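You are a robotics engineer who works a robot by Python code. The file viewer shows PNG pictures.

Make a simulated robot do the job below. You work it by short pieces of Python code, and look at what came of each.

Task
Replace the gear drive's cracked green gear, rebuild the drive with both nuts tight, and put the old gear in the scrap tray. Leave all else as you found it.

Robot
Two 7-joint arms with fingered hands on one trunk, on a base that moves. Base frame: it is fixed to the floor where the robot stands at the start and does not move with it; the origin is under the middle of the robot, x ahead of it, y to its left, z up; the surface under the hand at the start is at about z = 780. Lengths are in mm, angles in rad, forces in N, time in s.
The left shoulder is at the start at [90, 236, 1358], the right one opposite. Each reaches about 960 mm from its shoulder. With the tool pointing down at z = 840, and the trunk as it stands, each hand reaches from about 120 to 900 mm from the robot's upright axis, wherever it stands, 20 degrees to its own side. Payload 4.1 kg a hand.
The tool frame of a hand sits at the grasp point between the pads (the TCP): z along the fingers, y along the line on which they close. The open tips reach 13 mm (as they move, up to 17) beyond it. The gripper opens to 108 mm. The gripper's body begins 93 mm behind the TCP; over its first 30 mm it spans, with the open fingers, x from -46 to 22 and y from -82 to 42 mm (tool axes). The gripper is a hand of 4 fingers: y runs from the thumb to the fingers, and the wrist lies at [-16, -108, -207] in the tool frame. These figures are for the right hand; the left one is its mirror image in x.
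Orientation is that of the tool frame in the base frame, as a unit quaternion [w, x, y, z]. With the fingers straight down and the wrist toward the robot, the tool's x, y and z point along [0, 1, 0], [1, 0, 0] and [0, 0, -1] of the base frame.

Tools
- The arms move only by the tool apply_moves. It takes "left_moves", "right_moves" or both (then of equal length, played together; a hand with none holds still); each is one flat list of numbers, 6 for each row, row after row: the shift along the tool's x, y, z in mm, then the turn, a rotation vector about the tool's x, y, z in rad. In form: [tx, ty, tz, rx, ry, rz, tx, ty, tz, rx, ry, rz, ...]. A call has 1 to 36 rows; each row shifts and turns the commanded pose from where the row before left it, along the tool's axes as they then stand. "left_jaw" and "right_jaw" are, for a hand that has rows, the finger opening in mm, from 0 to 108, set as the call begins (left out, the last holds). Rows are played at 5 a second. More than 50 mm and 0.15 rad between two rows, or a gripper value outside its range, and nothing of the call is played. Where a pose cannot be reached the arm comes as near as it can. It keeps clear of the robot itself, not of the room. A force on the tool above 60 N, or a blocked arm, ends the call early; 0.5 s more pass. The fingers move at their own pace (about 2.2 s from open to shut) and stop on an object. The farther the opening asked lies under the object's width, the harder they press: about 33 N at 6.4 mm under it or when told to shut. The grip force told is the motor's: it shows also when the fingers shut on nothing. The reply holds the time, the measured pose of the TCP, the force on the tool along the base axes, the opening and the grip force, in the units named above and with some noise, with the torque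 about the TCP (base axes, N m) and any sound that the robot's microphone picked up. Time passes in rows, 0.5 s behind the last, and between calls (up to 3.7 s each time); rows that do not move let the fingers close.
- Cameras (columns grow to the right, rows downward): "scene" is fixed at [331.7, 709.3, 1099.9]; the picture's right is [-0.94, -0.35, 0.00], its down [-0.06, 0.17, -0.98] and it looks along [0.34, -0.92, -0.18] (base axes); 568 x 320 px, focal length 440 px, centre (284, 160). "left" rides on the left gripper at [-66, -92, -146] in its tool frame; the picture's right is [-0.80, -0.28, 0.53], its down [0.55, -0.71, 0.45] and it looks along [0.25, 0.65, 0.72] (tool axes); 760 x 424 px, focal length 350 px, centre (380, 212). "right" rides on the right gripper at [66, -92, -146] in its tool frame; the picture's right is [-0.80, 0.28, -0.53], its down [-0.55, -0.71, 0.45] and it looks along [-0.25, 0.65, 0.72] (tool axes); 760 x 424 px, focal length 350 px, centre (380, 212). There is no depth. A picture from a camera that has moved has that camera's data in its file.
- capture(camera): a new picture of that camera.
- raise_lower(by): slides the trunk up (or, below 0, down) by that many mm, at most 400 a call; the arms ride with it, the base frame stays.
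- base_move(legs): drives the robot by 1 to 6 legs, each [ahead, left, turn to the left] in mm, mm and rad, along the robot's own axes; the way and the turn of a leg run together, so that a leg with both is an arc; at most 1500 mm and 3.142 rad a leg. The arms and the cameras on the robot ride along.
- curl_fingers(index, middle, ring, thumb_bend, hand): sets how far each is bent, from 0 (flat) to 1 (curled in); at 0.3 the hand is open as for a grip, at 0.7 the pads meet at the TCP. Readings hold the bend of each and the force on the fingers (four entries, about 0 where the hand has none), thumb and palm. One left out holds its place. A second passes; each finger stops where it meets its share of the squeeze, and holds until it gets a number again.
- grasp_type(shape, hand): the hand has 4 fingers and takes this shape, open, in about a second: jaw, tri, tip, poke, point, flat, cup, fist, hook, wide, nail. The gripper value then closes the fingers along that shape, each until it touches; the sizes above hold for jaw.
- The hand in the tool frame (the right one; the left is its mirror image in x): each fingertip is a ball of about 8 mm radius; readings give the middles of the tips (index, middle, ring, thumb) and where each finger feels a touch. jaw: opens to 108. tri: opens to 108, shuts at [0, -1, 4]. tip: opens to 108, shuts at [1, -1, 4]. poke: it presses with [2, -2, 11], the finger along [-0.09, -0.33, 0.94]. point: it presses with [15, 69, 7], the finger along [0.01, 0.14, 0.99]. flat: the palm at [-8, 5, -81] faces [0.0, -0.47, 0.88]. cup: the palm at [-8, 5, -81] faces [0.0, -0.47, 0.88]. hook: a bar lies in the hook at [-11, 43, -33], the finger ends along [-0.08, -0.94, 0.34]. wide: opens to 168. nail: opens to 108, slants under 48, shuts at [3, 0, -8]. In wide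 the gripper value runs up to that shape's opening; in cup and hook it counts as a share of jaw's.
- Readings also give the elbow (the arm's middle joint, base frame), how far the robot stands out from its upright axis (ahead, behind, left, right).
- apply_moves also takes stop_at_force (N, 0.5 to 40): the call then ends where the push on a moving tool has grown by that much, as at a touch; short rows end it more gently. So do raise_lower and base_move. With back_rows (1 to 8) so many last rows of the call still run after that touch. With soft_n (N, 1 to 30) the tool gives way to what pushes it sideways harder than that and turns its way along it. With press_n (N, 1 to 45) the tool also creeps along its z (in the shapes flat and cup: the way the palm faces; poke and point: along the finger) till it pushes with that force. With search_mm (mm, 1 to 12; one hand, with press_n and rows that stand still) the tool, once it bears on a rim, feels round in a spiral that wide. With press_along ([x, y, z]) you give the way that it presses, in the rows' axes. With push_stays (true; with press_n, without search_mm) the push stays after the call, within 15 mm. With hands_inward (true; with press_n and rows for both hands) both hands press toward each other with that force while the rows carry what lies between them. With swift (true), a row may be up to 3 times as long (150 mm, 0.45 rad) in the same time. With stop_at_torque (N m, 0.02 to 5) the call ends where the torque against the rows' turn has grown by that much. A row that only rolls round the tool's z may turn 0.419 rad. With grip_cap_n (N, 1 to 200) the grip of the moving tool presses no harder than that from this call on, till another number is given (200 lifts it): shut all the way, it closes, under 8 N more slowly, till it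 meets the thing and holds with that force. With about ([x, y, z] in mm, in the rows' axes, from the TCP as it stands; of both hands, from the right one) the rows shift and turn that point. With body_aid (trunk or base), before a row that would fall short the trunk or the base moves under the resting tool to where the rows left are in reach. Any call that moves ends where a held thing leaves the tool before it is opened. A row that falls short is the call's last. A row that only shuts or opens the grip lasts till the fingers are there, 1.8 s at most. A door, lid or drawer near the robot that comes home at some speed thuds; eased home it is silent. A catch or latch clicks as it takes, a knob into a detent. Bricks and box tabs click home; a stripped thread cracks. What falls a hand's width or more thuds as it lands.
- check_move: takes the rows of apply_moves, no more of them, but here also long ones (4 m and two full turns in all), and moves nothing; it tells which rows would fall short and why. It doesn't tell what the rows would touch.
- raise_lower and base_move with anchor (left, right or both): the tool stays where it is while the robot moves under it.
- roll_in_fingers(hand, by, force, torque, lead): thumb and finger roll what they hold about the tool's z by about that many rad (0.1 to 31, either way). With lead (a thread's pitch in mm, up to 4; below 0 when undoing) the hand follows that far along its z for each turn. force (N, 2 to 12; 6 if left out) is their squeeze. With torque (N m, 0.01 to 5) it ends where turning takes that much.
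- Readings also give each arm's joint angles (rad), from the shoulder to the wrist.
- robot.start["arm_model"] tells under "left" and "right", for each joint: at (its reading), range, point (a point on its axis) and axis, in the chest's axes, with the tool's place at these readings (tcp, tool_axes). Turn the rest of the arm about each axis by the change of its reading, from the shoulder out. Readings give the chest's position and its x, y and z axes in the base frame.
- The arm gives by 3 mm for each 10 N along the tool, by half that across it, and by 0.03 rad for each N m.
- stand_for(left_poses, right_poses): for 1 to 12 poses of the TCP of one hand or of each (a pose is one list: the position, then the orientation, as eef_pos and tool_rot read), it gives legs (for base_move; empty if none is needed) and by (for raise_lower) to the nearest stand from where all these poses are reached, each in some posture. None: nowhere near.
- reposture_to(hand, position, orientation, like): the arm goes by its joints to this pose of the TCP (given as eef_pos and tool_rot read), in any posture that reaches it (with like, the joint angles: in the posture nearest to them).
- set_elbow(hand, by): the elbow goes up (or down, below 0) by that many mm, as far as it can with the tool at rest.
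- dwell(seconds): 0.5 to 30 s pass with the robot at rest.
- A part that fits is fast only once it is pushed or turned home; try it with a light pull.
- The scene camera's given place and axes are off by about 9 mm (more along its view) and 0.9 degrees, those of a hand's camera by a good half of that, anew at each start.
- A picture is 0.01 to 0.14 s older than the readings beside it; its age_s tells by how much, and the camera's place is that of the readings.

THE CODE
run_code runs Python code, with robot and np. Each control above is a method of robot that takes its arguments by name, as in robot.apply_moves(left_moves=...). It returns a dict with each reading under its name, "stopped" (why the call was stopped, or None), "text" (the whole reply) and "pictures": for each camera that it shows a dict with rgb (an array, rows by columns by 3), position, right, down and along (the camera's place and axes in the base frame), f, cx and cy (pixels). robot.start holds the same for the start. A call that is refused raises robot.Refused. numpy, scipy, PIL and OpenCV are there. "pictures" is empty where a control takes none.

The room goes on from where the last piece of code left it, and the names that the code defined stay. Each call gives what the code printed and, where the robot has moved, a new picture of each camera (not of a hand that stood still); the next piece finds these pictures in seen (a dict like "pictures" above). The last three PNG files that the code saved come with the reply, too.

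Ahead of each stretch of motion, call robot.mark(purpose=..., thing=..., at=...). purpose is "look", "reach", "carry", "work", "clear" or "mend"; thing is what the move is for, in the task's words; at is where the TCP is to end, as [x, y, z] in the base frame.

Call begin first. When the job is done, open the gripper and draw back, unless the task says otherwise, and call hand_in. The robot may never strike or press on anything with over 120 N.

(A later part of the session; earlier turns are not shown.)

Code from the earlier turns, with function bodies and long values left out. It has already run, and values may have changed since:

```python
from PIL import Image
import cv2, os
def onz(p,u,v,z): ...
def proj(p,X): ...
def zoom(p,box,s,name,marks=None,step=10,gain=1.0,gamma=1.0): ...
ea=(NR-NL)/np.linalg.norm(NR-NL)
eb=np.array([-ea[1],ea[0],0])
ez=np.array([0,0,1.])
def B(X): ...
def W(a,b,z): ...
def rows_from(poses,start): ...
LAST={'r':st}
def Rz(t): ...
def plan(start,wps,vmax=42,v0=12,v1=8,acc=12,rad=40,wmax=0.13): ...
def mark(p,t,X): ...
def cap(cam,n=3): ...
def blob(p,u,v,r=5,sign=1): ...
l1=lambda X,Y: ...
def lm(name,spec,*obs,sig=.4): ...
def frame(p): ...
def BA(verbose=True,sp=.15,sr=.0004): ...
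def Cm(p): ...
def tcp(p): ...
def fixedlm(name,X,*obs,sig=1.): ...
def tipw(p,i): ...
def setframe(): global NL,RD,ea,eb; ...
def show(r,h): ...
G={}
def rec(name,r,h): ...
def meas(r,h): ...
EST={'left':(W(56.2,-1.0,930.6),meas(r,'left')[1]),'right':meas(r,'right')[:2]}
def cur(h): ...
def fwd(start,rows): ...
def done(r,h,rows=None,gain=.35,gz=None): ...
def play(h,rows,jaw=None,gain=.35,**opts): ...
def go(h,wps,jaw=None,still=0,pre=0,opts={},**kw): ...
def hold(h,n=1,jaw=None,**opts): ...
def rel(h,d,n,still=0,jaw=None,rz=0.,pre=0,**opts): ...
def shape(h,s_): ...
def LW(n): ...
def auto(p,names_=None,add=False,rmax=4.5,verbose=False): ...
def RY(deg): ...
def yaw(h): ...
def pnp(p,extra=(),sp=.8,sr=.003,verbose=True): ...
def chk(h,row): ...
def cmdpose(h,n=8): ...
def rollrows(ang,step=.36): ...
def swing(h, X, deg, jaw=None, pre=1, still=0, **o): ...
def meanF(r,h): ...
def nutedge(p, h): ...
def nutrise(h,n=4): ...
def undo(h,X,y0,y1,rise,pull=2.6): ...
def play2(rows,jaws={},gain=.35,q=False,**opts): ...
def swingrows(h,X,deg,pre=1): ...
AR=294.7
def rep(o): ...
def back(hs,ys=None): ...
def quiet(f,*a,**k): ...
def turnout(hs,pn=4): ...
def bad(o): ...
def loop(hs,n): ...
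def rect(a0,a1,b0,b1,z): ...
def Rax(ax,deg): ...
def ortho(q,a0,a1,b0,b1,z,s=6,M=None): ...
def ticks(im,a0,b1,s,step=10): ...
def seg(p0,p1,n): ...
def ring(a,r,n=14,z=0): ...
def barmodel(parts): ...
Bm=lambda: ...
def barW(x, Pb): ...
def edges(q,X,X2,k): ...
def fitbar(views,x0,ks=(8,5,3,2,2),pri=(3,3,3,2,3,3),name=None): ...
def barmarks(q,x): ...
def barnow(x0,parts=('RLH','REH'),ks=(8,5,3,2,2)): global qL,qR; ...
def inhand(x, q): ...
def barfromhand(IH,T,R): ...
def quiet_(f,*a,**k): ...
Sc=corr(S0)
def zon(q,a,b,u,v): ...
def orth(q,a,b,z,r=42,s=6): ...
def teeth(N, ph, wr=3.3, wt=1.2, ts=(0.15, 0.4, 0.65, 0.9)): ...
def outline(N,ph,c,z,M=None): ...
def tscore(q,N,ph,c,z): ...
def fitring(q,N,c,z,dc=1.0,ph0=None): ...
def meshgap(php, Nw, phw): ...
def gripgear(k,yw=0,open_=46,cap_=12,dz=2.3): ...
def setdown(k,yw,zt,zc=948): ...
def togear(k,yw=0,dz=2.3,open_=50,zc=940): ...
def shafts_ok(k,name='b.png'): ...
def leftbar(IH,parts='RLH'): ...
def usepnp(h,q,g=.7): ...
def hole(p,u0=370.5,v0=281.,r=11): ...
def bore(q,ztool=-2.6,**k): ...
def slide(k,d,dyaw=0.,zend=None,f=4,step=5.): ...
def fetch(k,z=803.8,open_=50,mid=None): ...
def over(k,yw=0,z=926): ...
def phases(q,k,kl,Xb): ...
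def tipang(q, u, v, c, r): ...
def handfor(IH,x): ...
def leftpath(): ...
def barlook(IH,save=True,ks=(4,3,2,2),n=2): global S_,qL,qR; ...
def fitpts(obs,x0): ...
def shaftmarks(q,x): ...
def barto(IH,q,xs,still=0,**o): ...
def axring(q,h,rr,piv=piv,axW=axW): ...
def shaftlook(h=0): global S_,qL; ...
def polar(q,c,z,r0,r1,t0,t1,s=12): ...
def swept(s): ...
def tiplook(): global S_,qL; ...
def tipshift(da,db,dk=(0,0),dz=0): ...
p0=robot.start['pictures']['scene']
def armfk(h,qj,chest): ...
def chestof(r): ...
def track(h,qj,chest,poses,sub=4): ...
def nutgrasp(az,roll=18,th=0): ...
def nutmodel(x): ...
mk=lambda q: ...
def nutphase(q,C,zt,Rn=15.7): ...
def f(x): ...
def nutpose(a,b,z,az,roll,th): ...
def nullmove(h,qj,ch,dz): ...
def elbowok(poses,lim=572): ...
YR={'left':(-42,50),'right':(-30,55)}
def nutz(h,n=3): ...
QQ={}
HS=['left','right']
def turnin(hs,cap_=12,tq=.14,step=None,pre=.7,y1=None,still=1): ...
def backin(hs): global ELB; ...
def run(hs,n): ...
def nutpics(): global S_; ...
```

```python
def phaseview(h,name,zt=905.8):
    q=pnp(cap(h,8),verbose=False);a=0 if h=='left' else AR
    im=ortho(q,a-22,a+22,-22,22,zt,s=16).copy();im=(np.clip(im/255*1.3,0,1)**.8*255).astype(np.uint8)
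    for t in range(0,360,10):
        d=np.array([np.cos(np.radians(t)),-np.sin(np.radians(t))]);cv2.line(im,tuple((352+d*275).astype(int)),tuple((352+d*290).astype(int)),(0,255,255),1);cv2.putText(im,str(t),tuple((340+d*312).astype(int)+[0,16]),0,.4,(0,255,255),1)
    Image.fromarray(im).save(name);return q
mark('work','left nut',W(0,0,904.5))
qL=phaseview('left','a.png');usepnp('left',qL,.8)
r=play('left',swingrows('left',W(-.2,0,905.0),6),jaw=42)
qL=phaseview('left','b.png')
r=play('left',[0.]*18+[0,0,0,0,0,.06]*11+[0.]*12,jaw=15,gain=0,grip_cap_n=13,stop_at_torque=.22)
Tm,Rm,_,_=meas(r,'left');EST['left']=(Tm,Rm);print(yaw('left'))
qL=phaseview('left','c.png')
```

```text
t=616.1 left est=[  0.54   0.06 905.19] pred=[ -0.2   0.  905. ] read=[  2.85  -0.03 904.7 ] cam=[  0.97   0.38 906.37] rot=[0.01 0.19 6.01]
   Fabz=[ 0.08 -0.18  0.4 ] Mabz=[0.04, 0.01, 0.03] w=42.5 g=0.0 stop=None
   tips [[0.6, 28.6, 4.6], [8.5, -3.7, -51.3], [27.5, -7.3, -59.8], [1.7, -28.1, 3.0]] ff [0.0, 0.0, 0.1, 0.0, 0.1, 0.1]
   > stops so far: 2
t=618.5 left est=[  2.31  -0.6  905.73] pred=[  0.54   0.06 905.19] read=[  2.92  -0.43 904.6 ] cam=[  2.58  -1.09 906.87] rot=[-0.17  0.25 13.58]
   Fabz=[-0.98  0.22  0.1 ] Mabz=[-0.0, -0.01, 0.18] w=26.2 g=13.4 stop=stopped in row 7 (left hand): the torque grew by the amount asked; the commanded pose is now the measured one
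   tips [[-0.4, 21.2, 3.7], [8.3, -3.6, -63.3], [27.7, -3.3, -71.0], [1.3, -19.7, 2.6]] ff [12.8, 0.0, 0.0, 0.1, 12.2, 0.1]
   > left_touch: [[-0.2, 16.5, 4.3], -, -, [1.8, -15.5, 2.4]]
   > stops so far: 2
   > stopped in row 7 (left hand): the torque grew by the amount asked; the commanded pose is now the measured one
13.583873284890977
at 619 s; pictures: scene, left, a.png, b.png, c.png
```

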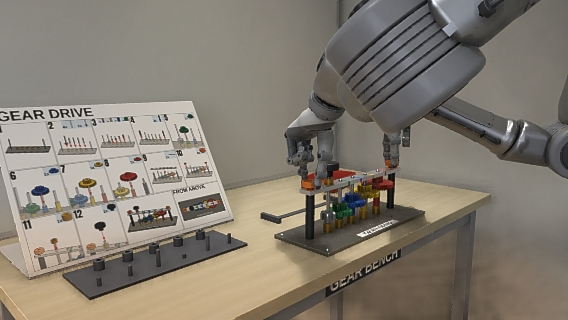

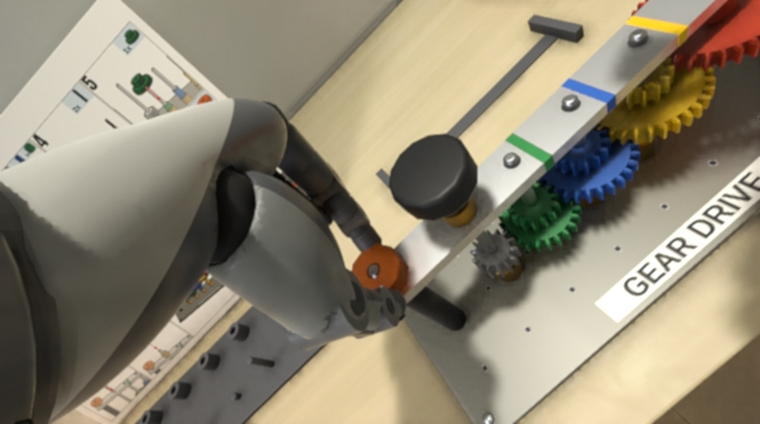

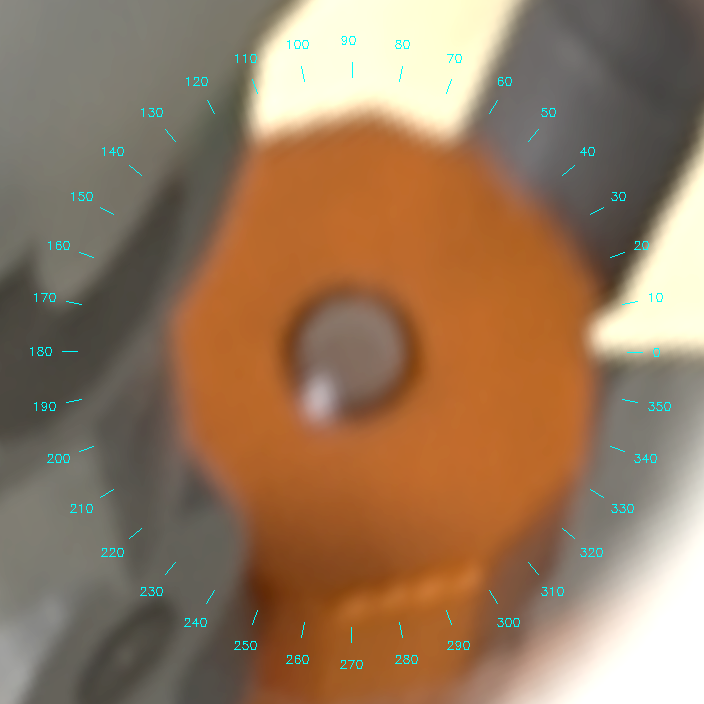

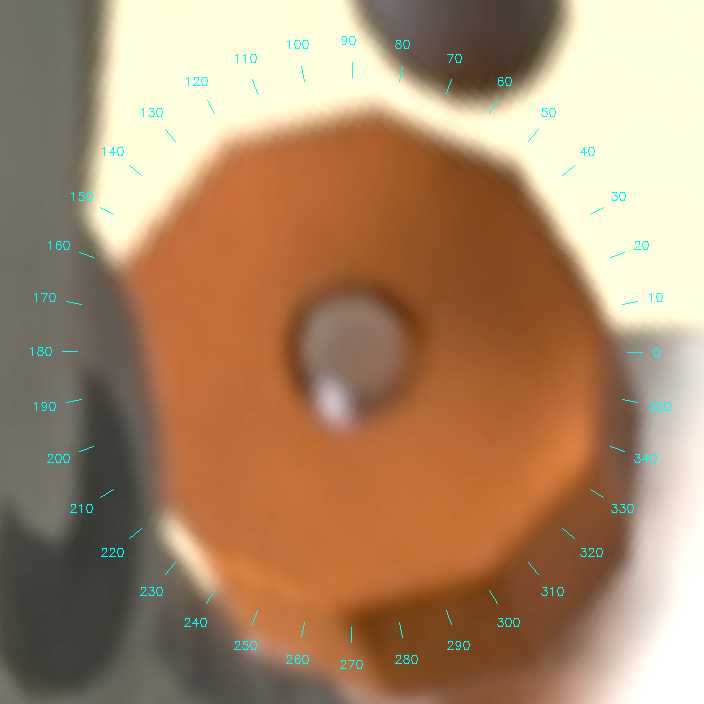

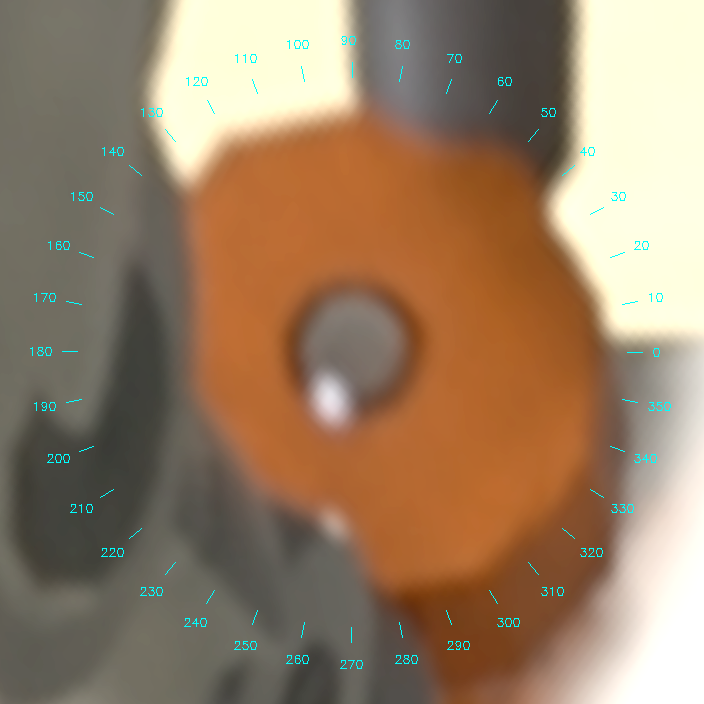

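```python
usepnp('left',qL,.8);sL=cur('left')
pl=plan(sL,[(sL[0]+ez*52,sL[1],30),(W(-70,-150,1000),RY(10))],v0=6,v1=8,acc=9,vmax=36)
o=track('left',LAST['r']['left_joint angles'],chestof(LAST['r']),pl);print(o[-1])
rl=[0.]*12+rows_from(pl,sL);c=robot.check_move(left_moves=rl)['text'].split('\n')[0];print(c)
mark('clear','left nut',pl[-1][0])
r=play('left',rl,jaw=64)
print('right torque',r['right_torque'])
qR=phaseview('right','a.png');usepnp('right',qR,.7)
Xg=G['g']['Tp'].copy();u,v=proj(qR,Xg+ez*2.3);zoom(qR,(int(u)-40,int(v)-35,int(u)+40,int(v)+45),10,'b.png',[np.array([u,v])],gamma=.7)
S_=cap('scene',8);zoom(S_,(290,145,412,240),9,'c.png',None,gamma=.8,step=5)
print(nutedge(S_,'left'),nutedge(p0,'left'))
```

```text
(array([ 0.73,  0.72, -1.21,  2.35,  0.38, -1.4 ,  1.04]), array([-379.27, -442.59, 1137.96]), array([-104.73, -253.82, 1207.03]), np.float64(3.82374993451825e-13))
every row is in reach
t=622.6 left est=[ -70.35 -149.81  999.81] pred=[ -70. -150. 1000.] read=[ -71.12 -149.74  999.4 ] cam=[ -70.91 -149.19  999.51] rot=[-0.09  0.01 10.41]
   Fabz=[ 0.27 -1.08  0.6 ] Mabz=[-0.02, 0.02, -0.04] w=67.8 g=0.0 stop=None
   tips [[0.5, 40.3, 5.7], [9.9, -4.1, -51.3], [26.7, -8.2, -60.2], [3.1, -39.6, 3.0]] ff [0.0, 0.0, 0.1, 0.0, 0.0, 0.0]
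   > stops so far: 2
right torque [-0.01, -0.02, 0.14]
187.31603238866396 187.18061776061776
at 623 s; pictures: scene, left, a.png, b.png, c.png
```

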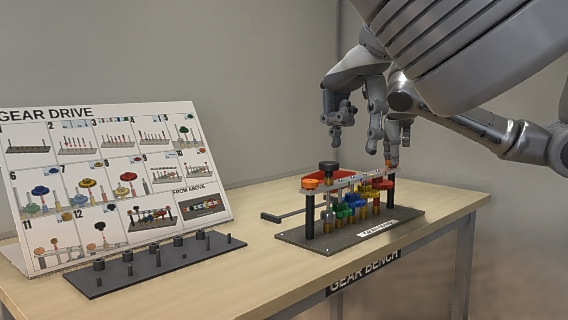

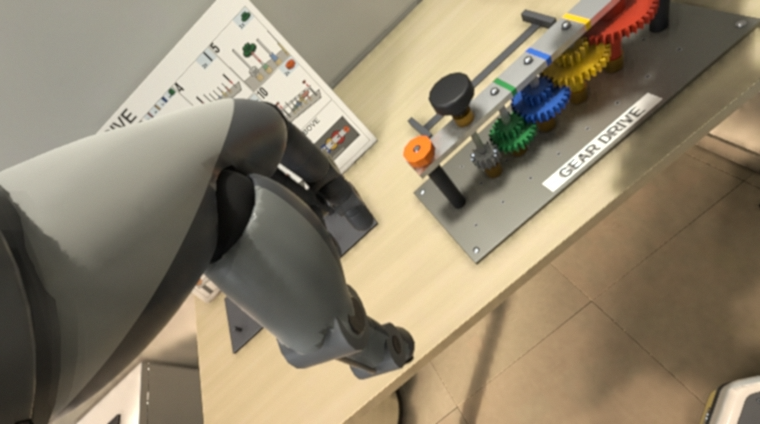

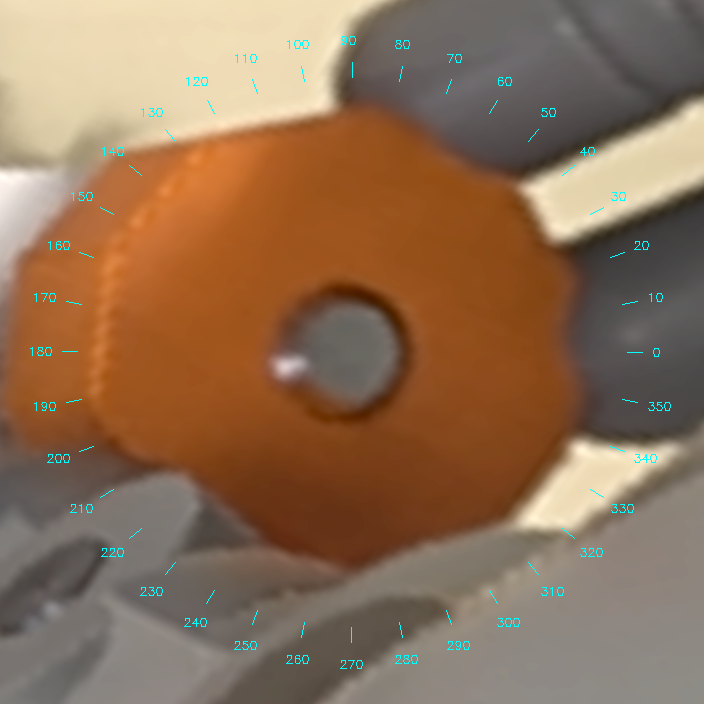

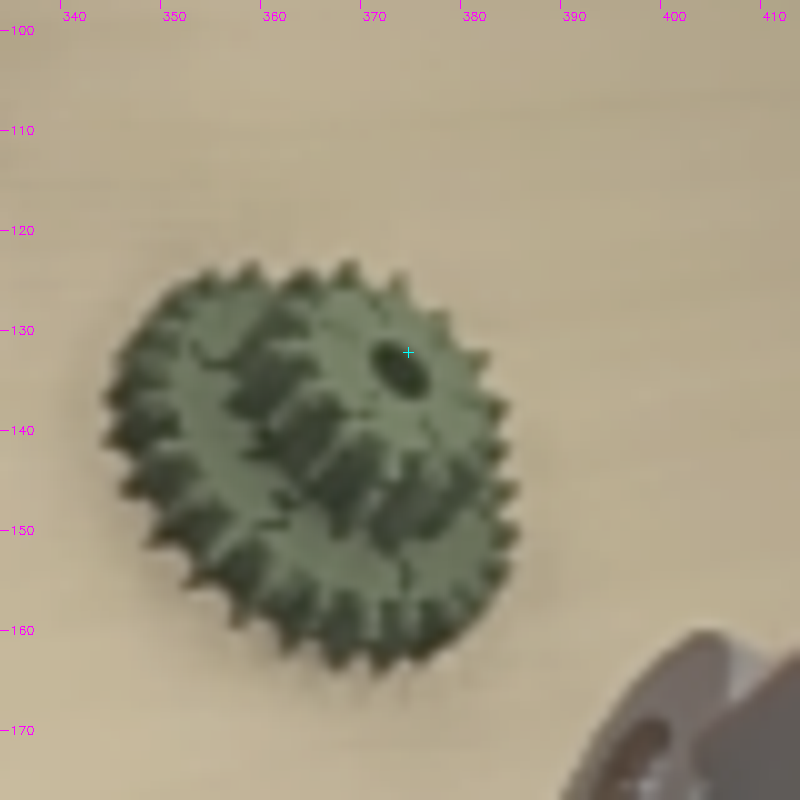

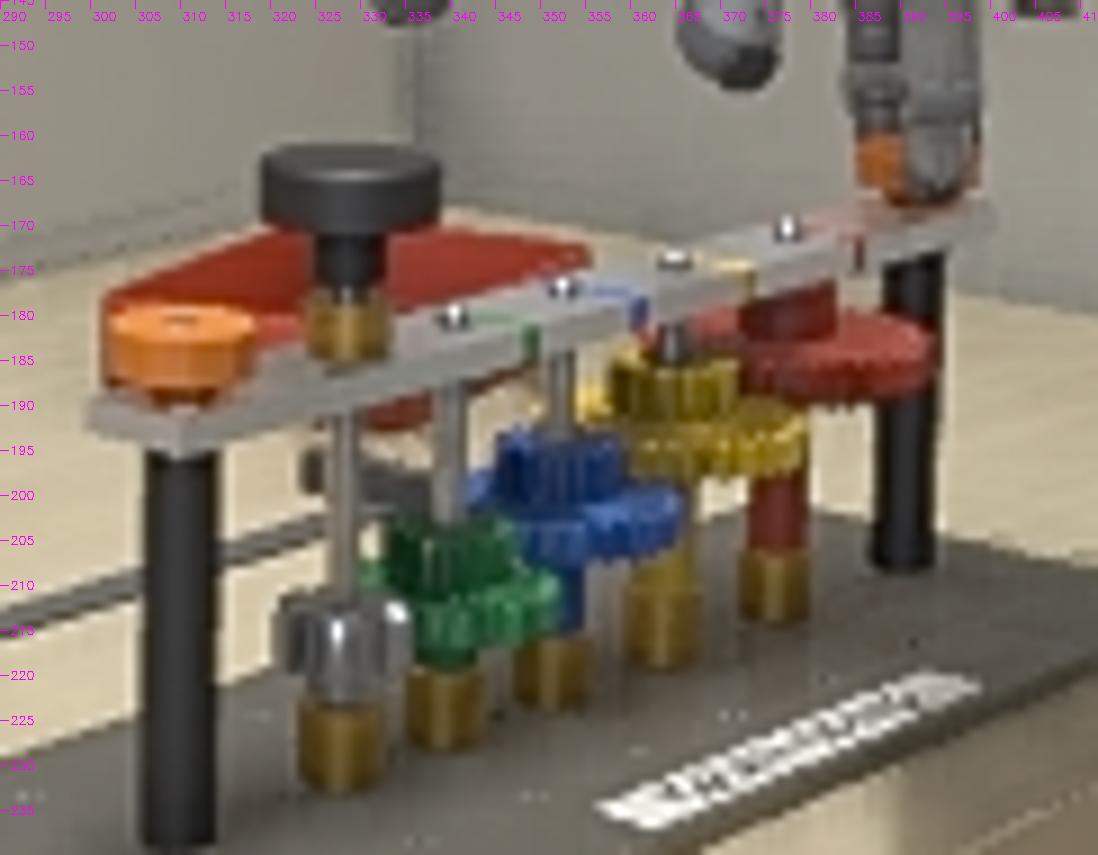

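```python
Cg=onz(qR,374,134,806.5);print(B(Cg));Cg=(Cg+G['g']['Tp']+ez*2.3+G['g']['Rp']@np.array([.8,1.,0]))/2;print(B(Cg))
Rn=RY(36);Xg=Cg-Rn[:,0]*.8-Rn[:,1]*1.0;Xg[2]=804.6
sR=cur('right');pr=plan(sR,[(sR[0]+ez*36,sR[1],18),(W(*B(Xg)[:2],925)-ea*12-eb*8,Rn,70),(Xg+ez*32,Rn,10),(Xg,Rn)],v0=7,v1=4,acc=9)
elbowok(pr,555);rr=[0.]*12+rows_from(pr,sR)
c=robot.check_move(right_moves=rr)['text'].split('\n')[0];print(c);assert c.startswith('every')
mark('reach','old gear',Xg)
r=play('right',rr,jaw=50);print('elbow',B(r['right_elbow']))
qR=pnp(cap('right',5));h1=hole(qR);print(h1);Xb=onz(qR,h1[0],h1[1],806.5);print(B(Xb),qR['R'].T@(Xb-qR['T']))
zoom(qR,(280,200,460,370),5.5,'r.png',[np.array(h1[:2])],gamma=.8)
TR=[(304,301),(327,201),(479,239),(455,337),(304,301)]
zoom(qR,(0,0,560,260),2.2,'a.png',[proj(qR,np.array([W(a,b,812) for a,b in TR]))],gamma=.8,step=20)
S_=cap('scene',8);zoom(S_,(290,145,412,240),9,'c.png',[proj(Sc,np.array([W(a,b,812) for a,b in TR]))],gamma=.8,step=5)
print(nutedge(S_,'right'),nutedge(p0,'right'))
```

```text
[466.36 139.3  806.5 ]
[467.55 140.92 806.49]
elbow max a 453 end [ 446. -293.  995.] wrist [ 417.   43. 1012.] [ 0.07  0.36  0.14  1.49 -0.18 -1.23  1.  ]
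every row is in reach
t=627.9 right est=[467.5  139.94 805.28] pred=[467.61 139.64 804.6 ] read=[466.87 140.9  807.  ] cam=[467.71 140.11 806.07] rot=[-0.12  0.18 36.24]
   Fabz=[-0.29 -0.57  0.5 ] Mabz=[-0.02, -0.02, -0.01] w=49.8 g=0.0 stop=None
   tips [[8.5, 32.9, 3.7], [-8.6, 33.0, 4.2], [-26.9, -8.5, -60.0], [-2.8, -33.4, 3.1]] ff [0.0, 0.0, 0.0, 0.0, 0.1, 0.1]
   > stops so far: 2
elbow [ 459.51 -292.97  998.2 ]
pnp n 0 cost 0.0 TCP [467.71 140.11 806.07] rot [-0.11, 0.16, 36.21]
(371.6215515136719, 283.672119140625, (12.437222480773926, 15.599566459655762))
[469.02 140.55 806.5 ] [-0.8   1.13 -0.43]
164.74357142857144 165.29744
at 628 s; pictures: scene, right, r.png, a.png, c.png
```

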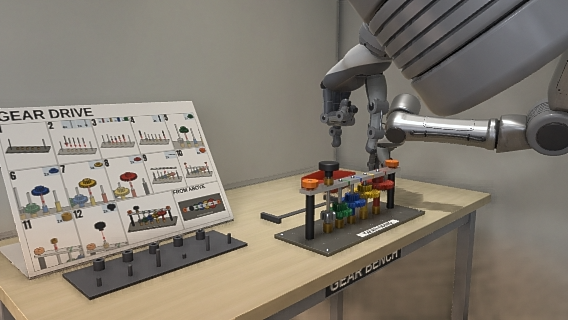

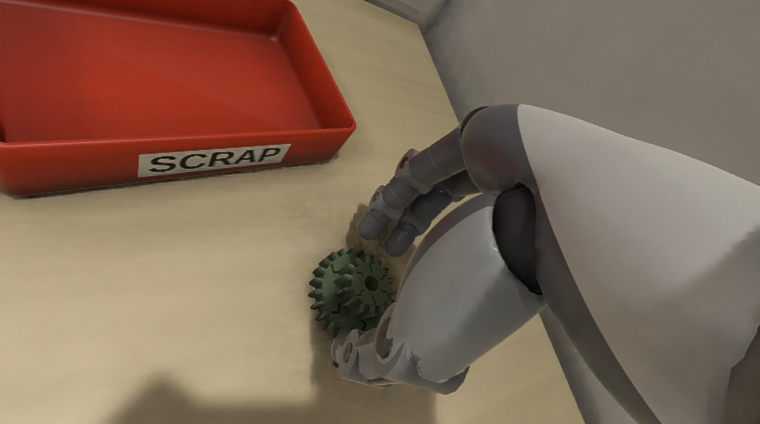

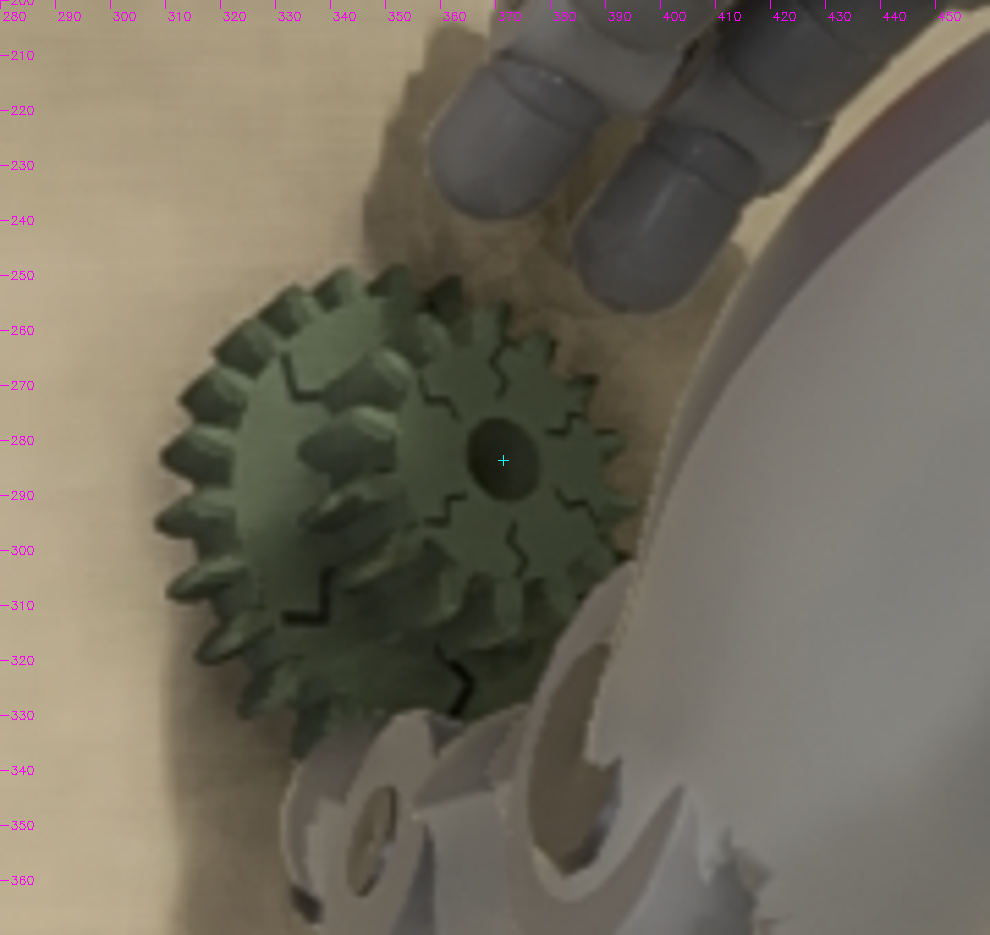

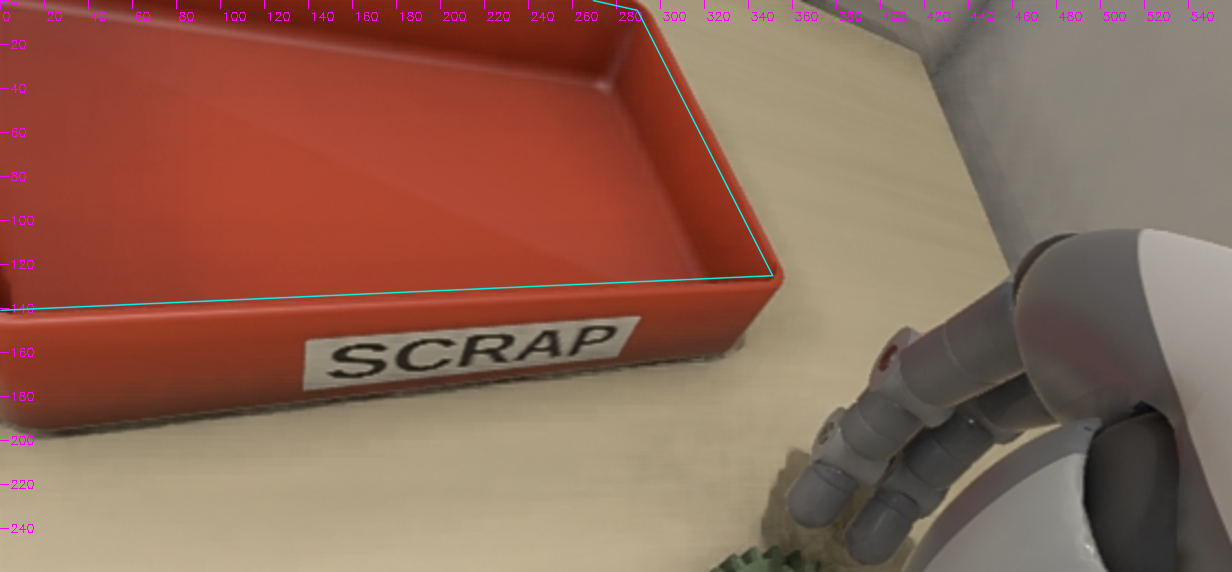

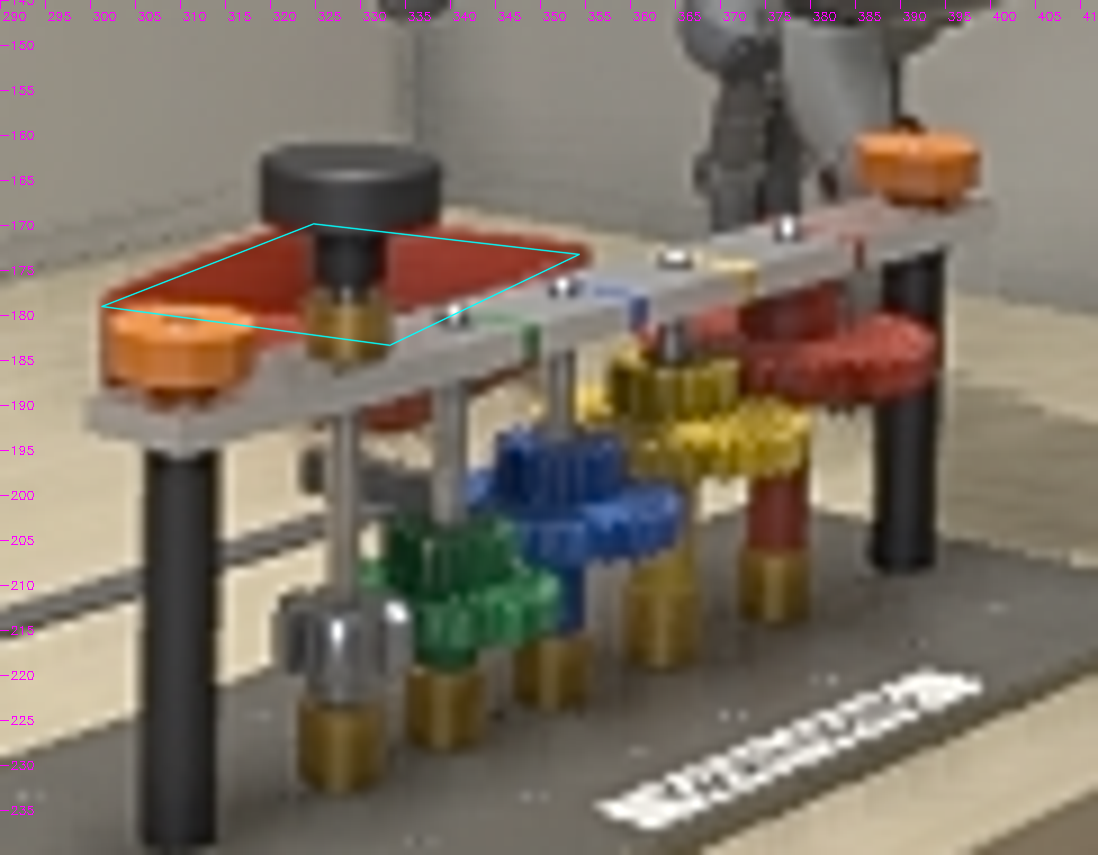

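```python
r=play('right',[-1.3,.2,1.4,0,0,0]+[0.]*18,jaw=10,gain=0,grip_cap_n=12)
assert r['right_width']>19 and min(r['right_finger forces'][0],r['right_finger forces'][1])>1.5
sR=cur('right');Rn=RY(28);Xt=W(392,266,815)
pr=plan(sR,[(sR[0]+ez*62,sR[1],35),(Xt+ez*52,Rn,35),(Xt,Rn)],v0=6,v1=5,acc=8,vmax=34)
o=elbowok(pr,555);rr=rows_from(pr,sR)
c=robot.check_move(right_moves=rr)['text'].split('\n')[0];print(c,min(B(p[0])[2] for p in pr if 160<B(p[0])[1]<255));assert c.startswith('every')
mark('carry','old gear',W(392,266,806))
r=play('right',rr)
if not r['stopped']:
    r=rel('right',-ez*15,7,stop_at_force=2,still=1)
qR=cap('right',3);zoom(qR,(150,120,600,424),2.4,'r.png',None,gamma=.8,step=20)
```

```text
t=629.2 right est=[468.66 139.34 803.88] pred=[468.66 139.34 803.88] read=[468.31 140.13 806.2 ] cam=[468.97 138.93 804.1 ] rot=[-0.09  0.22 36.28]
   Fabz=[ 0.46  0.21 -0.4 ] Mabz=[-0.01, -0.03, 0.01] w=28.9 g=11.7 stop=None
   tips [[9.9, 21.8, 3.7], [-9.6, 21.3, 3.6], [-27.1, -8.5, -63.5], [-1.2, -18.9, 1.6]] ff [3.6, 4.4, 0.0, 0.1, 8.0, 0.0]
   > right_touch: [[5.7, 16.9, 3.5], [-9.2, 15.2, 3.4], -, [1.5, -13.1, 2.0]]
   > stops so far: 2
elbow max a 467 end [ 404. -170. 1044.] wrist [ 355.  163. 1022.] [ 0.41  0.44 -0.03  1.06 -0.09 -1.09  1.  ]
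every row is in reach 866.2916238732507
t=631.9 right est=[391.73 266.38 815.49] pred=[392. 266. 815.] read=[390.92 268.42 816.9 ] cam=[391.52 265.72 815.91] rot=[-0.14 -0.02 28.3 ]
   Fabz=[0.14 0.17 0.1 ] Mabz=[-0.0, -0.01, 0.0] w=24.5 g=12.0 stop=None
   tips [[10.0, 18.5, 3.8], [-9.0, 20.0, 3.4], [-27.9, -4.0, -70.8], [-1.4, -19.4, 2.8]] ff [5.0, 4.9, 0.0, 0.0, 9.4, 0.1]
   > right_touch: [[8.6, 14.8, 4.1], [-8.3, 15.4, 3.7], -, [-0.3, -13.8, 3.8]]
   > stops so far: 2
t=633.6 right est=[392.12 266.84 808.17] pred=[391.73 266.38 800.49] read=[392.71 267.37 808.8 ] cam=[391.72 266.56 807.54] rot=[-0.18 -0.02 28.3 ]
   Fabz=[-0.32 -0.26  0.3 ] Mabz=[0.0, 0.01, 0.0] w=26.3 g=12.0 stop=stopped in row 6 (right hand): the force on the tool changed by as much as was asked; the commanded pose now lies on the row's line, as far along as the tool got
   tips [[10.0, 18.5, 3.8], [-9.0, 20.0, 3.4], [-27.9, -4.0, -70.8], [-1.0, -19.5, 1.4]] ff [5.0, 4.9, 0.0, 0.0, 9.3, 0.1]
   > right_touch: [[8.5, 14.8, 3.9], [-9.0, 13.8, 4.0], -, [0.2, -13.3, 2.3]]
   > stops so far: 2
   > stopped in row 6 (right hand): the force on the tool changed by as much as was asked; the commanded pose now lies on the row's line, as far along as the tool got
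at 634 s; pictures: scene, right, r.png
```

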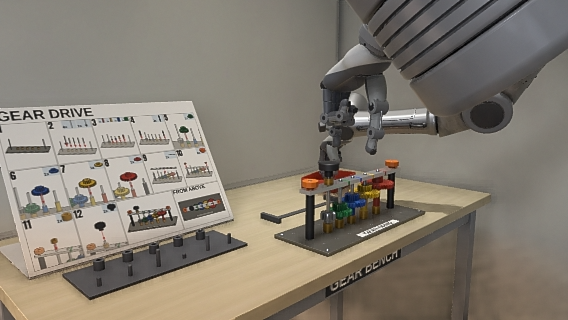

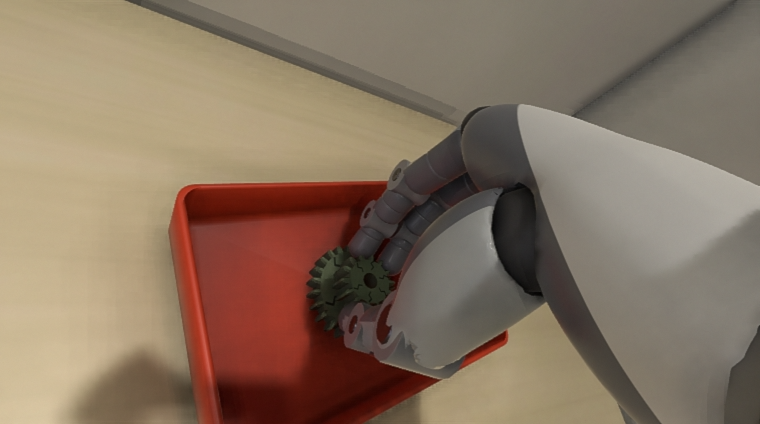

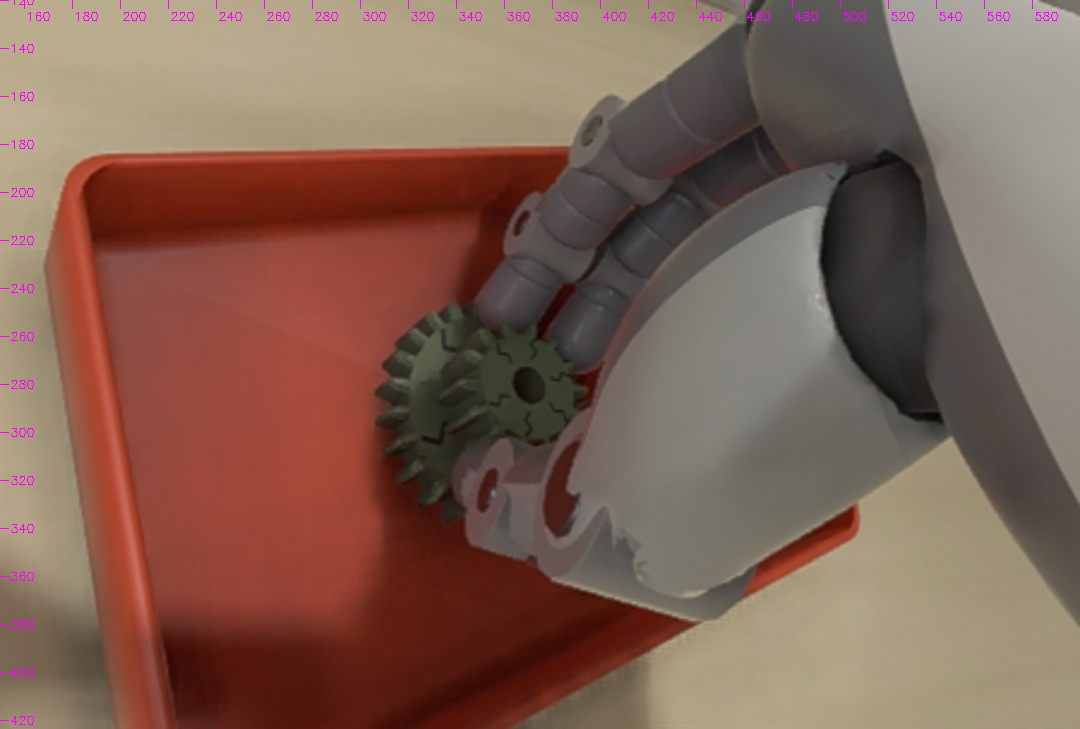

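```python
sR=cur('right');pr=plan(sR,[(sR[0]+ez*150,sR[1],70),(W(330,-40,1015),RY(22))],v0=7,v1=8,acc=10,vmax=40)
elbowok(pr,555);rr=[0.]*12+rows_from(pr,sR)
c=robot.check_move(right_moves=rr)['text'].split('\n')[0];print(c);assert c.startswith('every')
mark('clear','old gear',pr[-1][0])
r=play('right',rr,jaw=52);print('elbow',B(r['right_elbow']))
qR=cap('right',5);qL=cap('left',5);S_=cap('scene',10)
zoom(qR,(0,0,460,424),2.4,'r.png',None,gamma=.8,step=40)
zoom(qL,(380,0,760,280),3,'l.png',None,gamma=.8,step=40)
box=(255,145,440,265)
a=np.vstack([np.array(Image.fromarray(p['rgb']).crop(box).resize((185*6,120*6),Image.BICUBIC)) for p in(p0,S_)]);Image.fromarray(a).save('c.png')
```

```text
elbow max a 436 end [ 388. -349.  968.] wrist [ 304. -146. 1222.] [ 0.    0.16 -0.05  2.45 -0.36 -1.99  0.67]
every row is in reach
t=638.9 right est=[ 330.15  -39.76 1015.31] pred=[ 330.  -40. 1015.] read=[ 330.51  -39.52 1016.3 ] cam=[ 330.32  -39.12 1015.45] rot=[-0.05 -0.14 21.7 ]
   Fabz=[-0.45  0.02 -0.9 ] Mabz=[0.03, -0.04, 0.01] w=51.9 g=0.0 stop=None
   tips [[9.6, 33.7, 3.9], [-8.8, 34.3, 4.2], [-27.2, -8.1, -59.4], [-2.8, -34.3, 3.0]] ff [0.1, 0.0, 0.0, 0.1, 0.0, 0.1]
   > stops so far: 2
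elbow [ 404.31 -345.34  969.3 ]
at 639 s; pictures: scene, right, r.png, l.png, c.png
```

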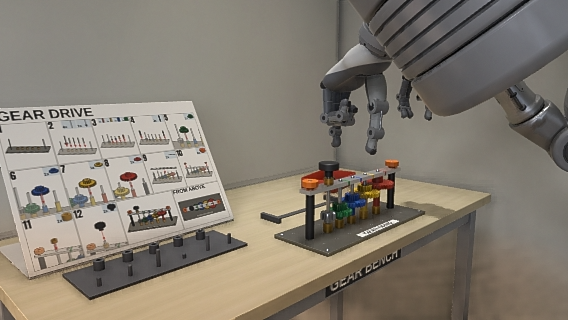

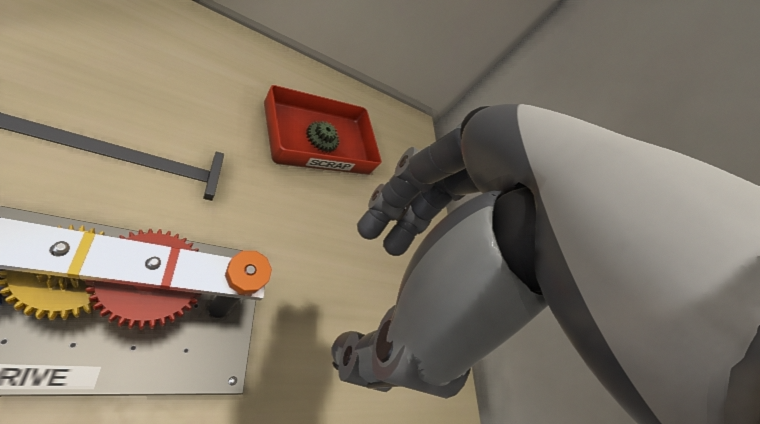

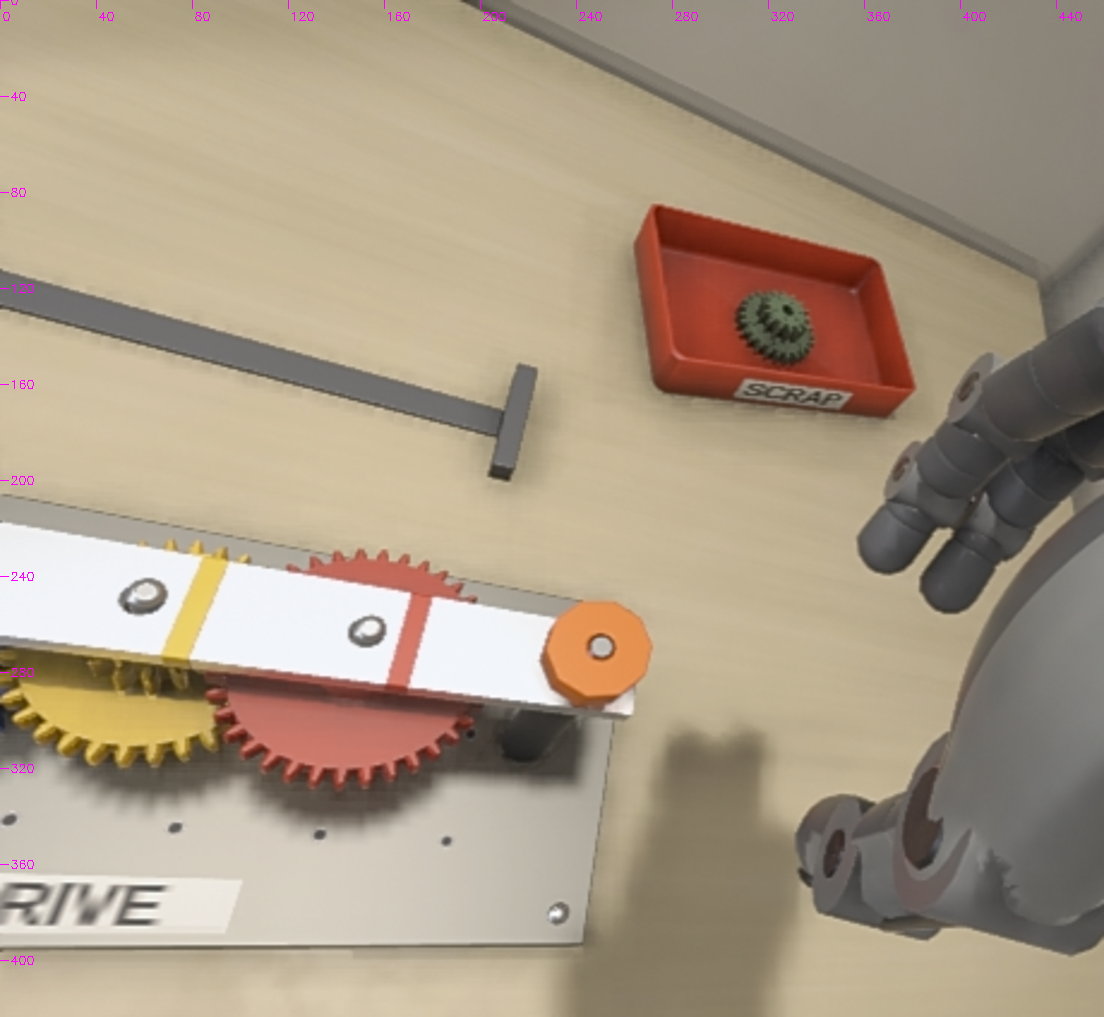

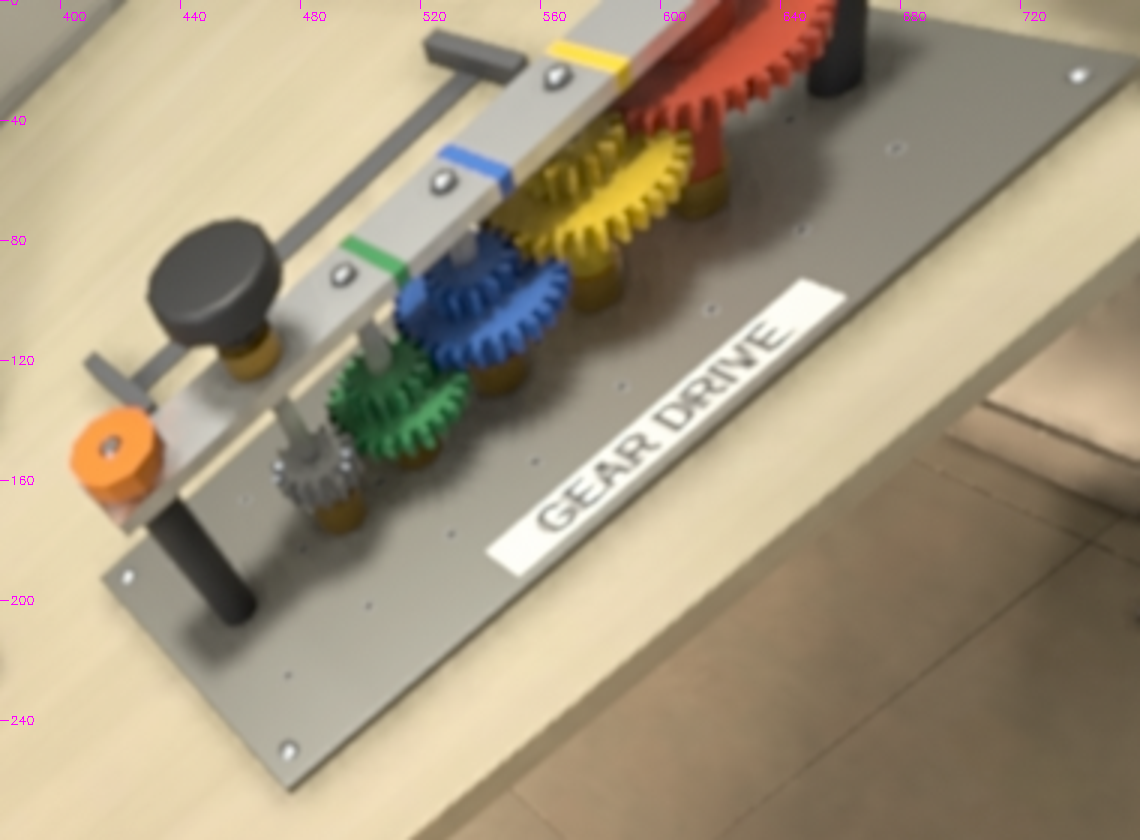

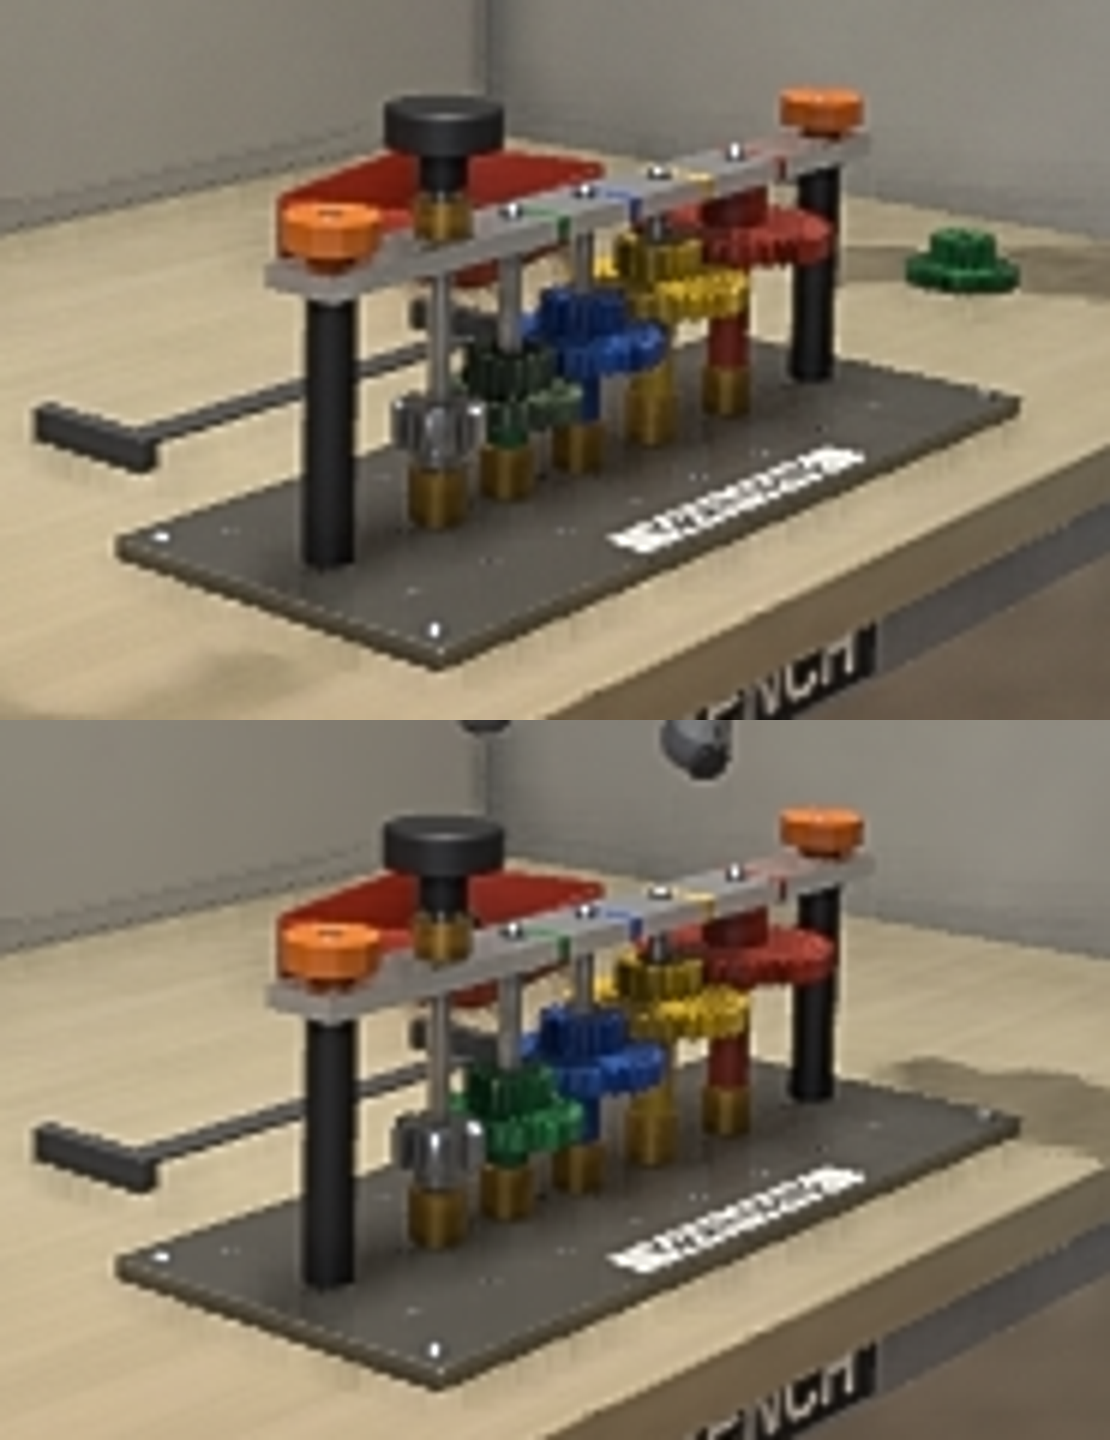

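Request:
hand_in()

```text
Handed in.
```

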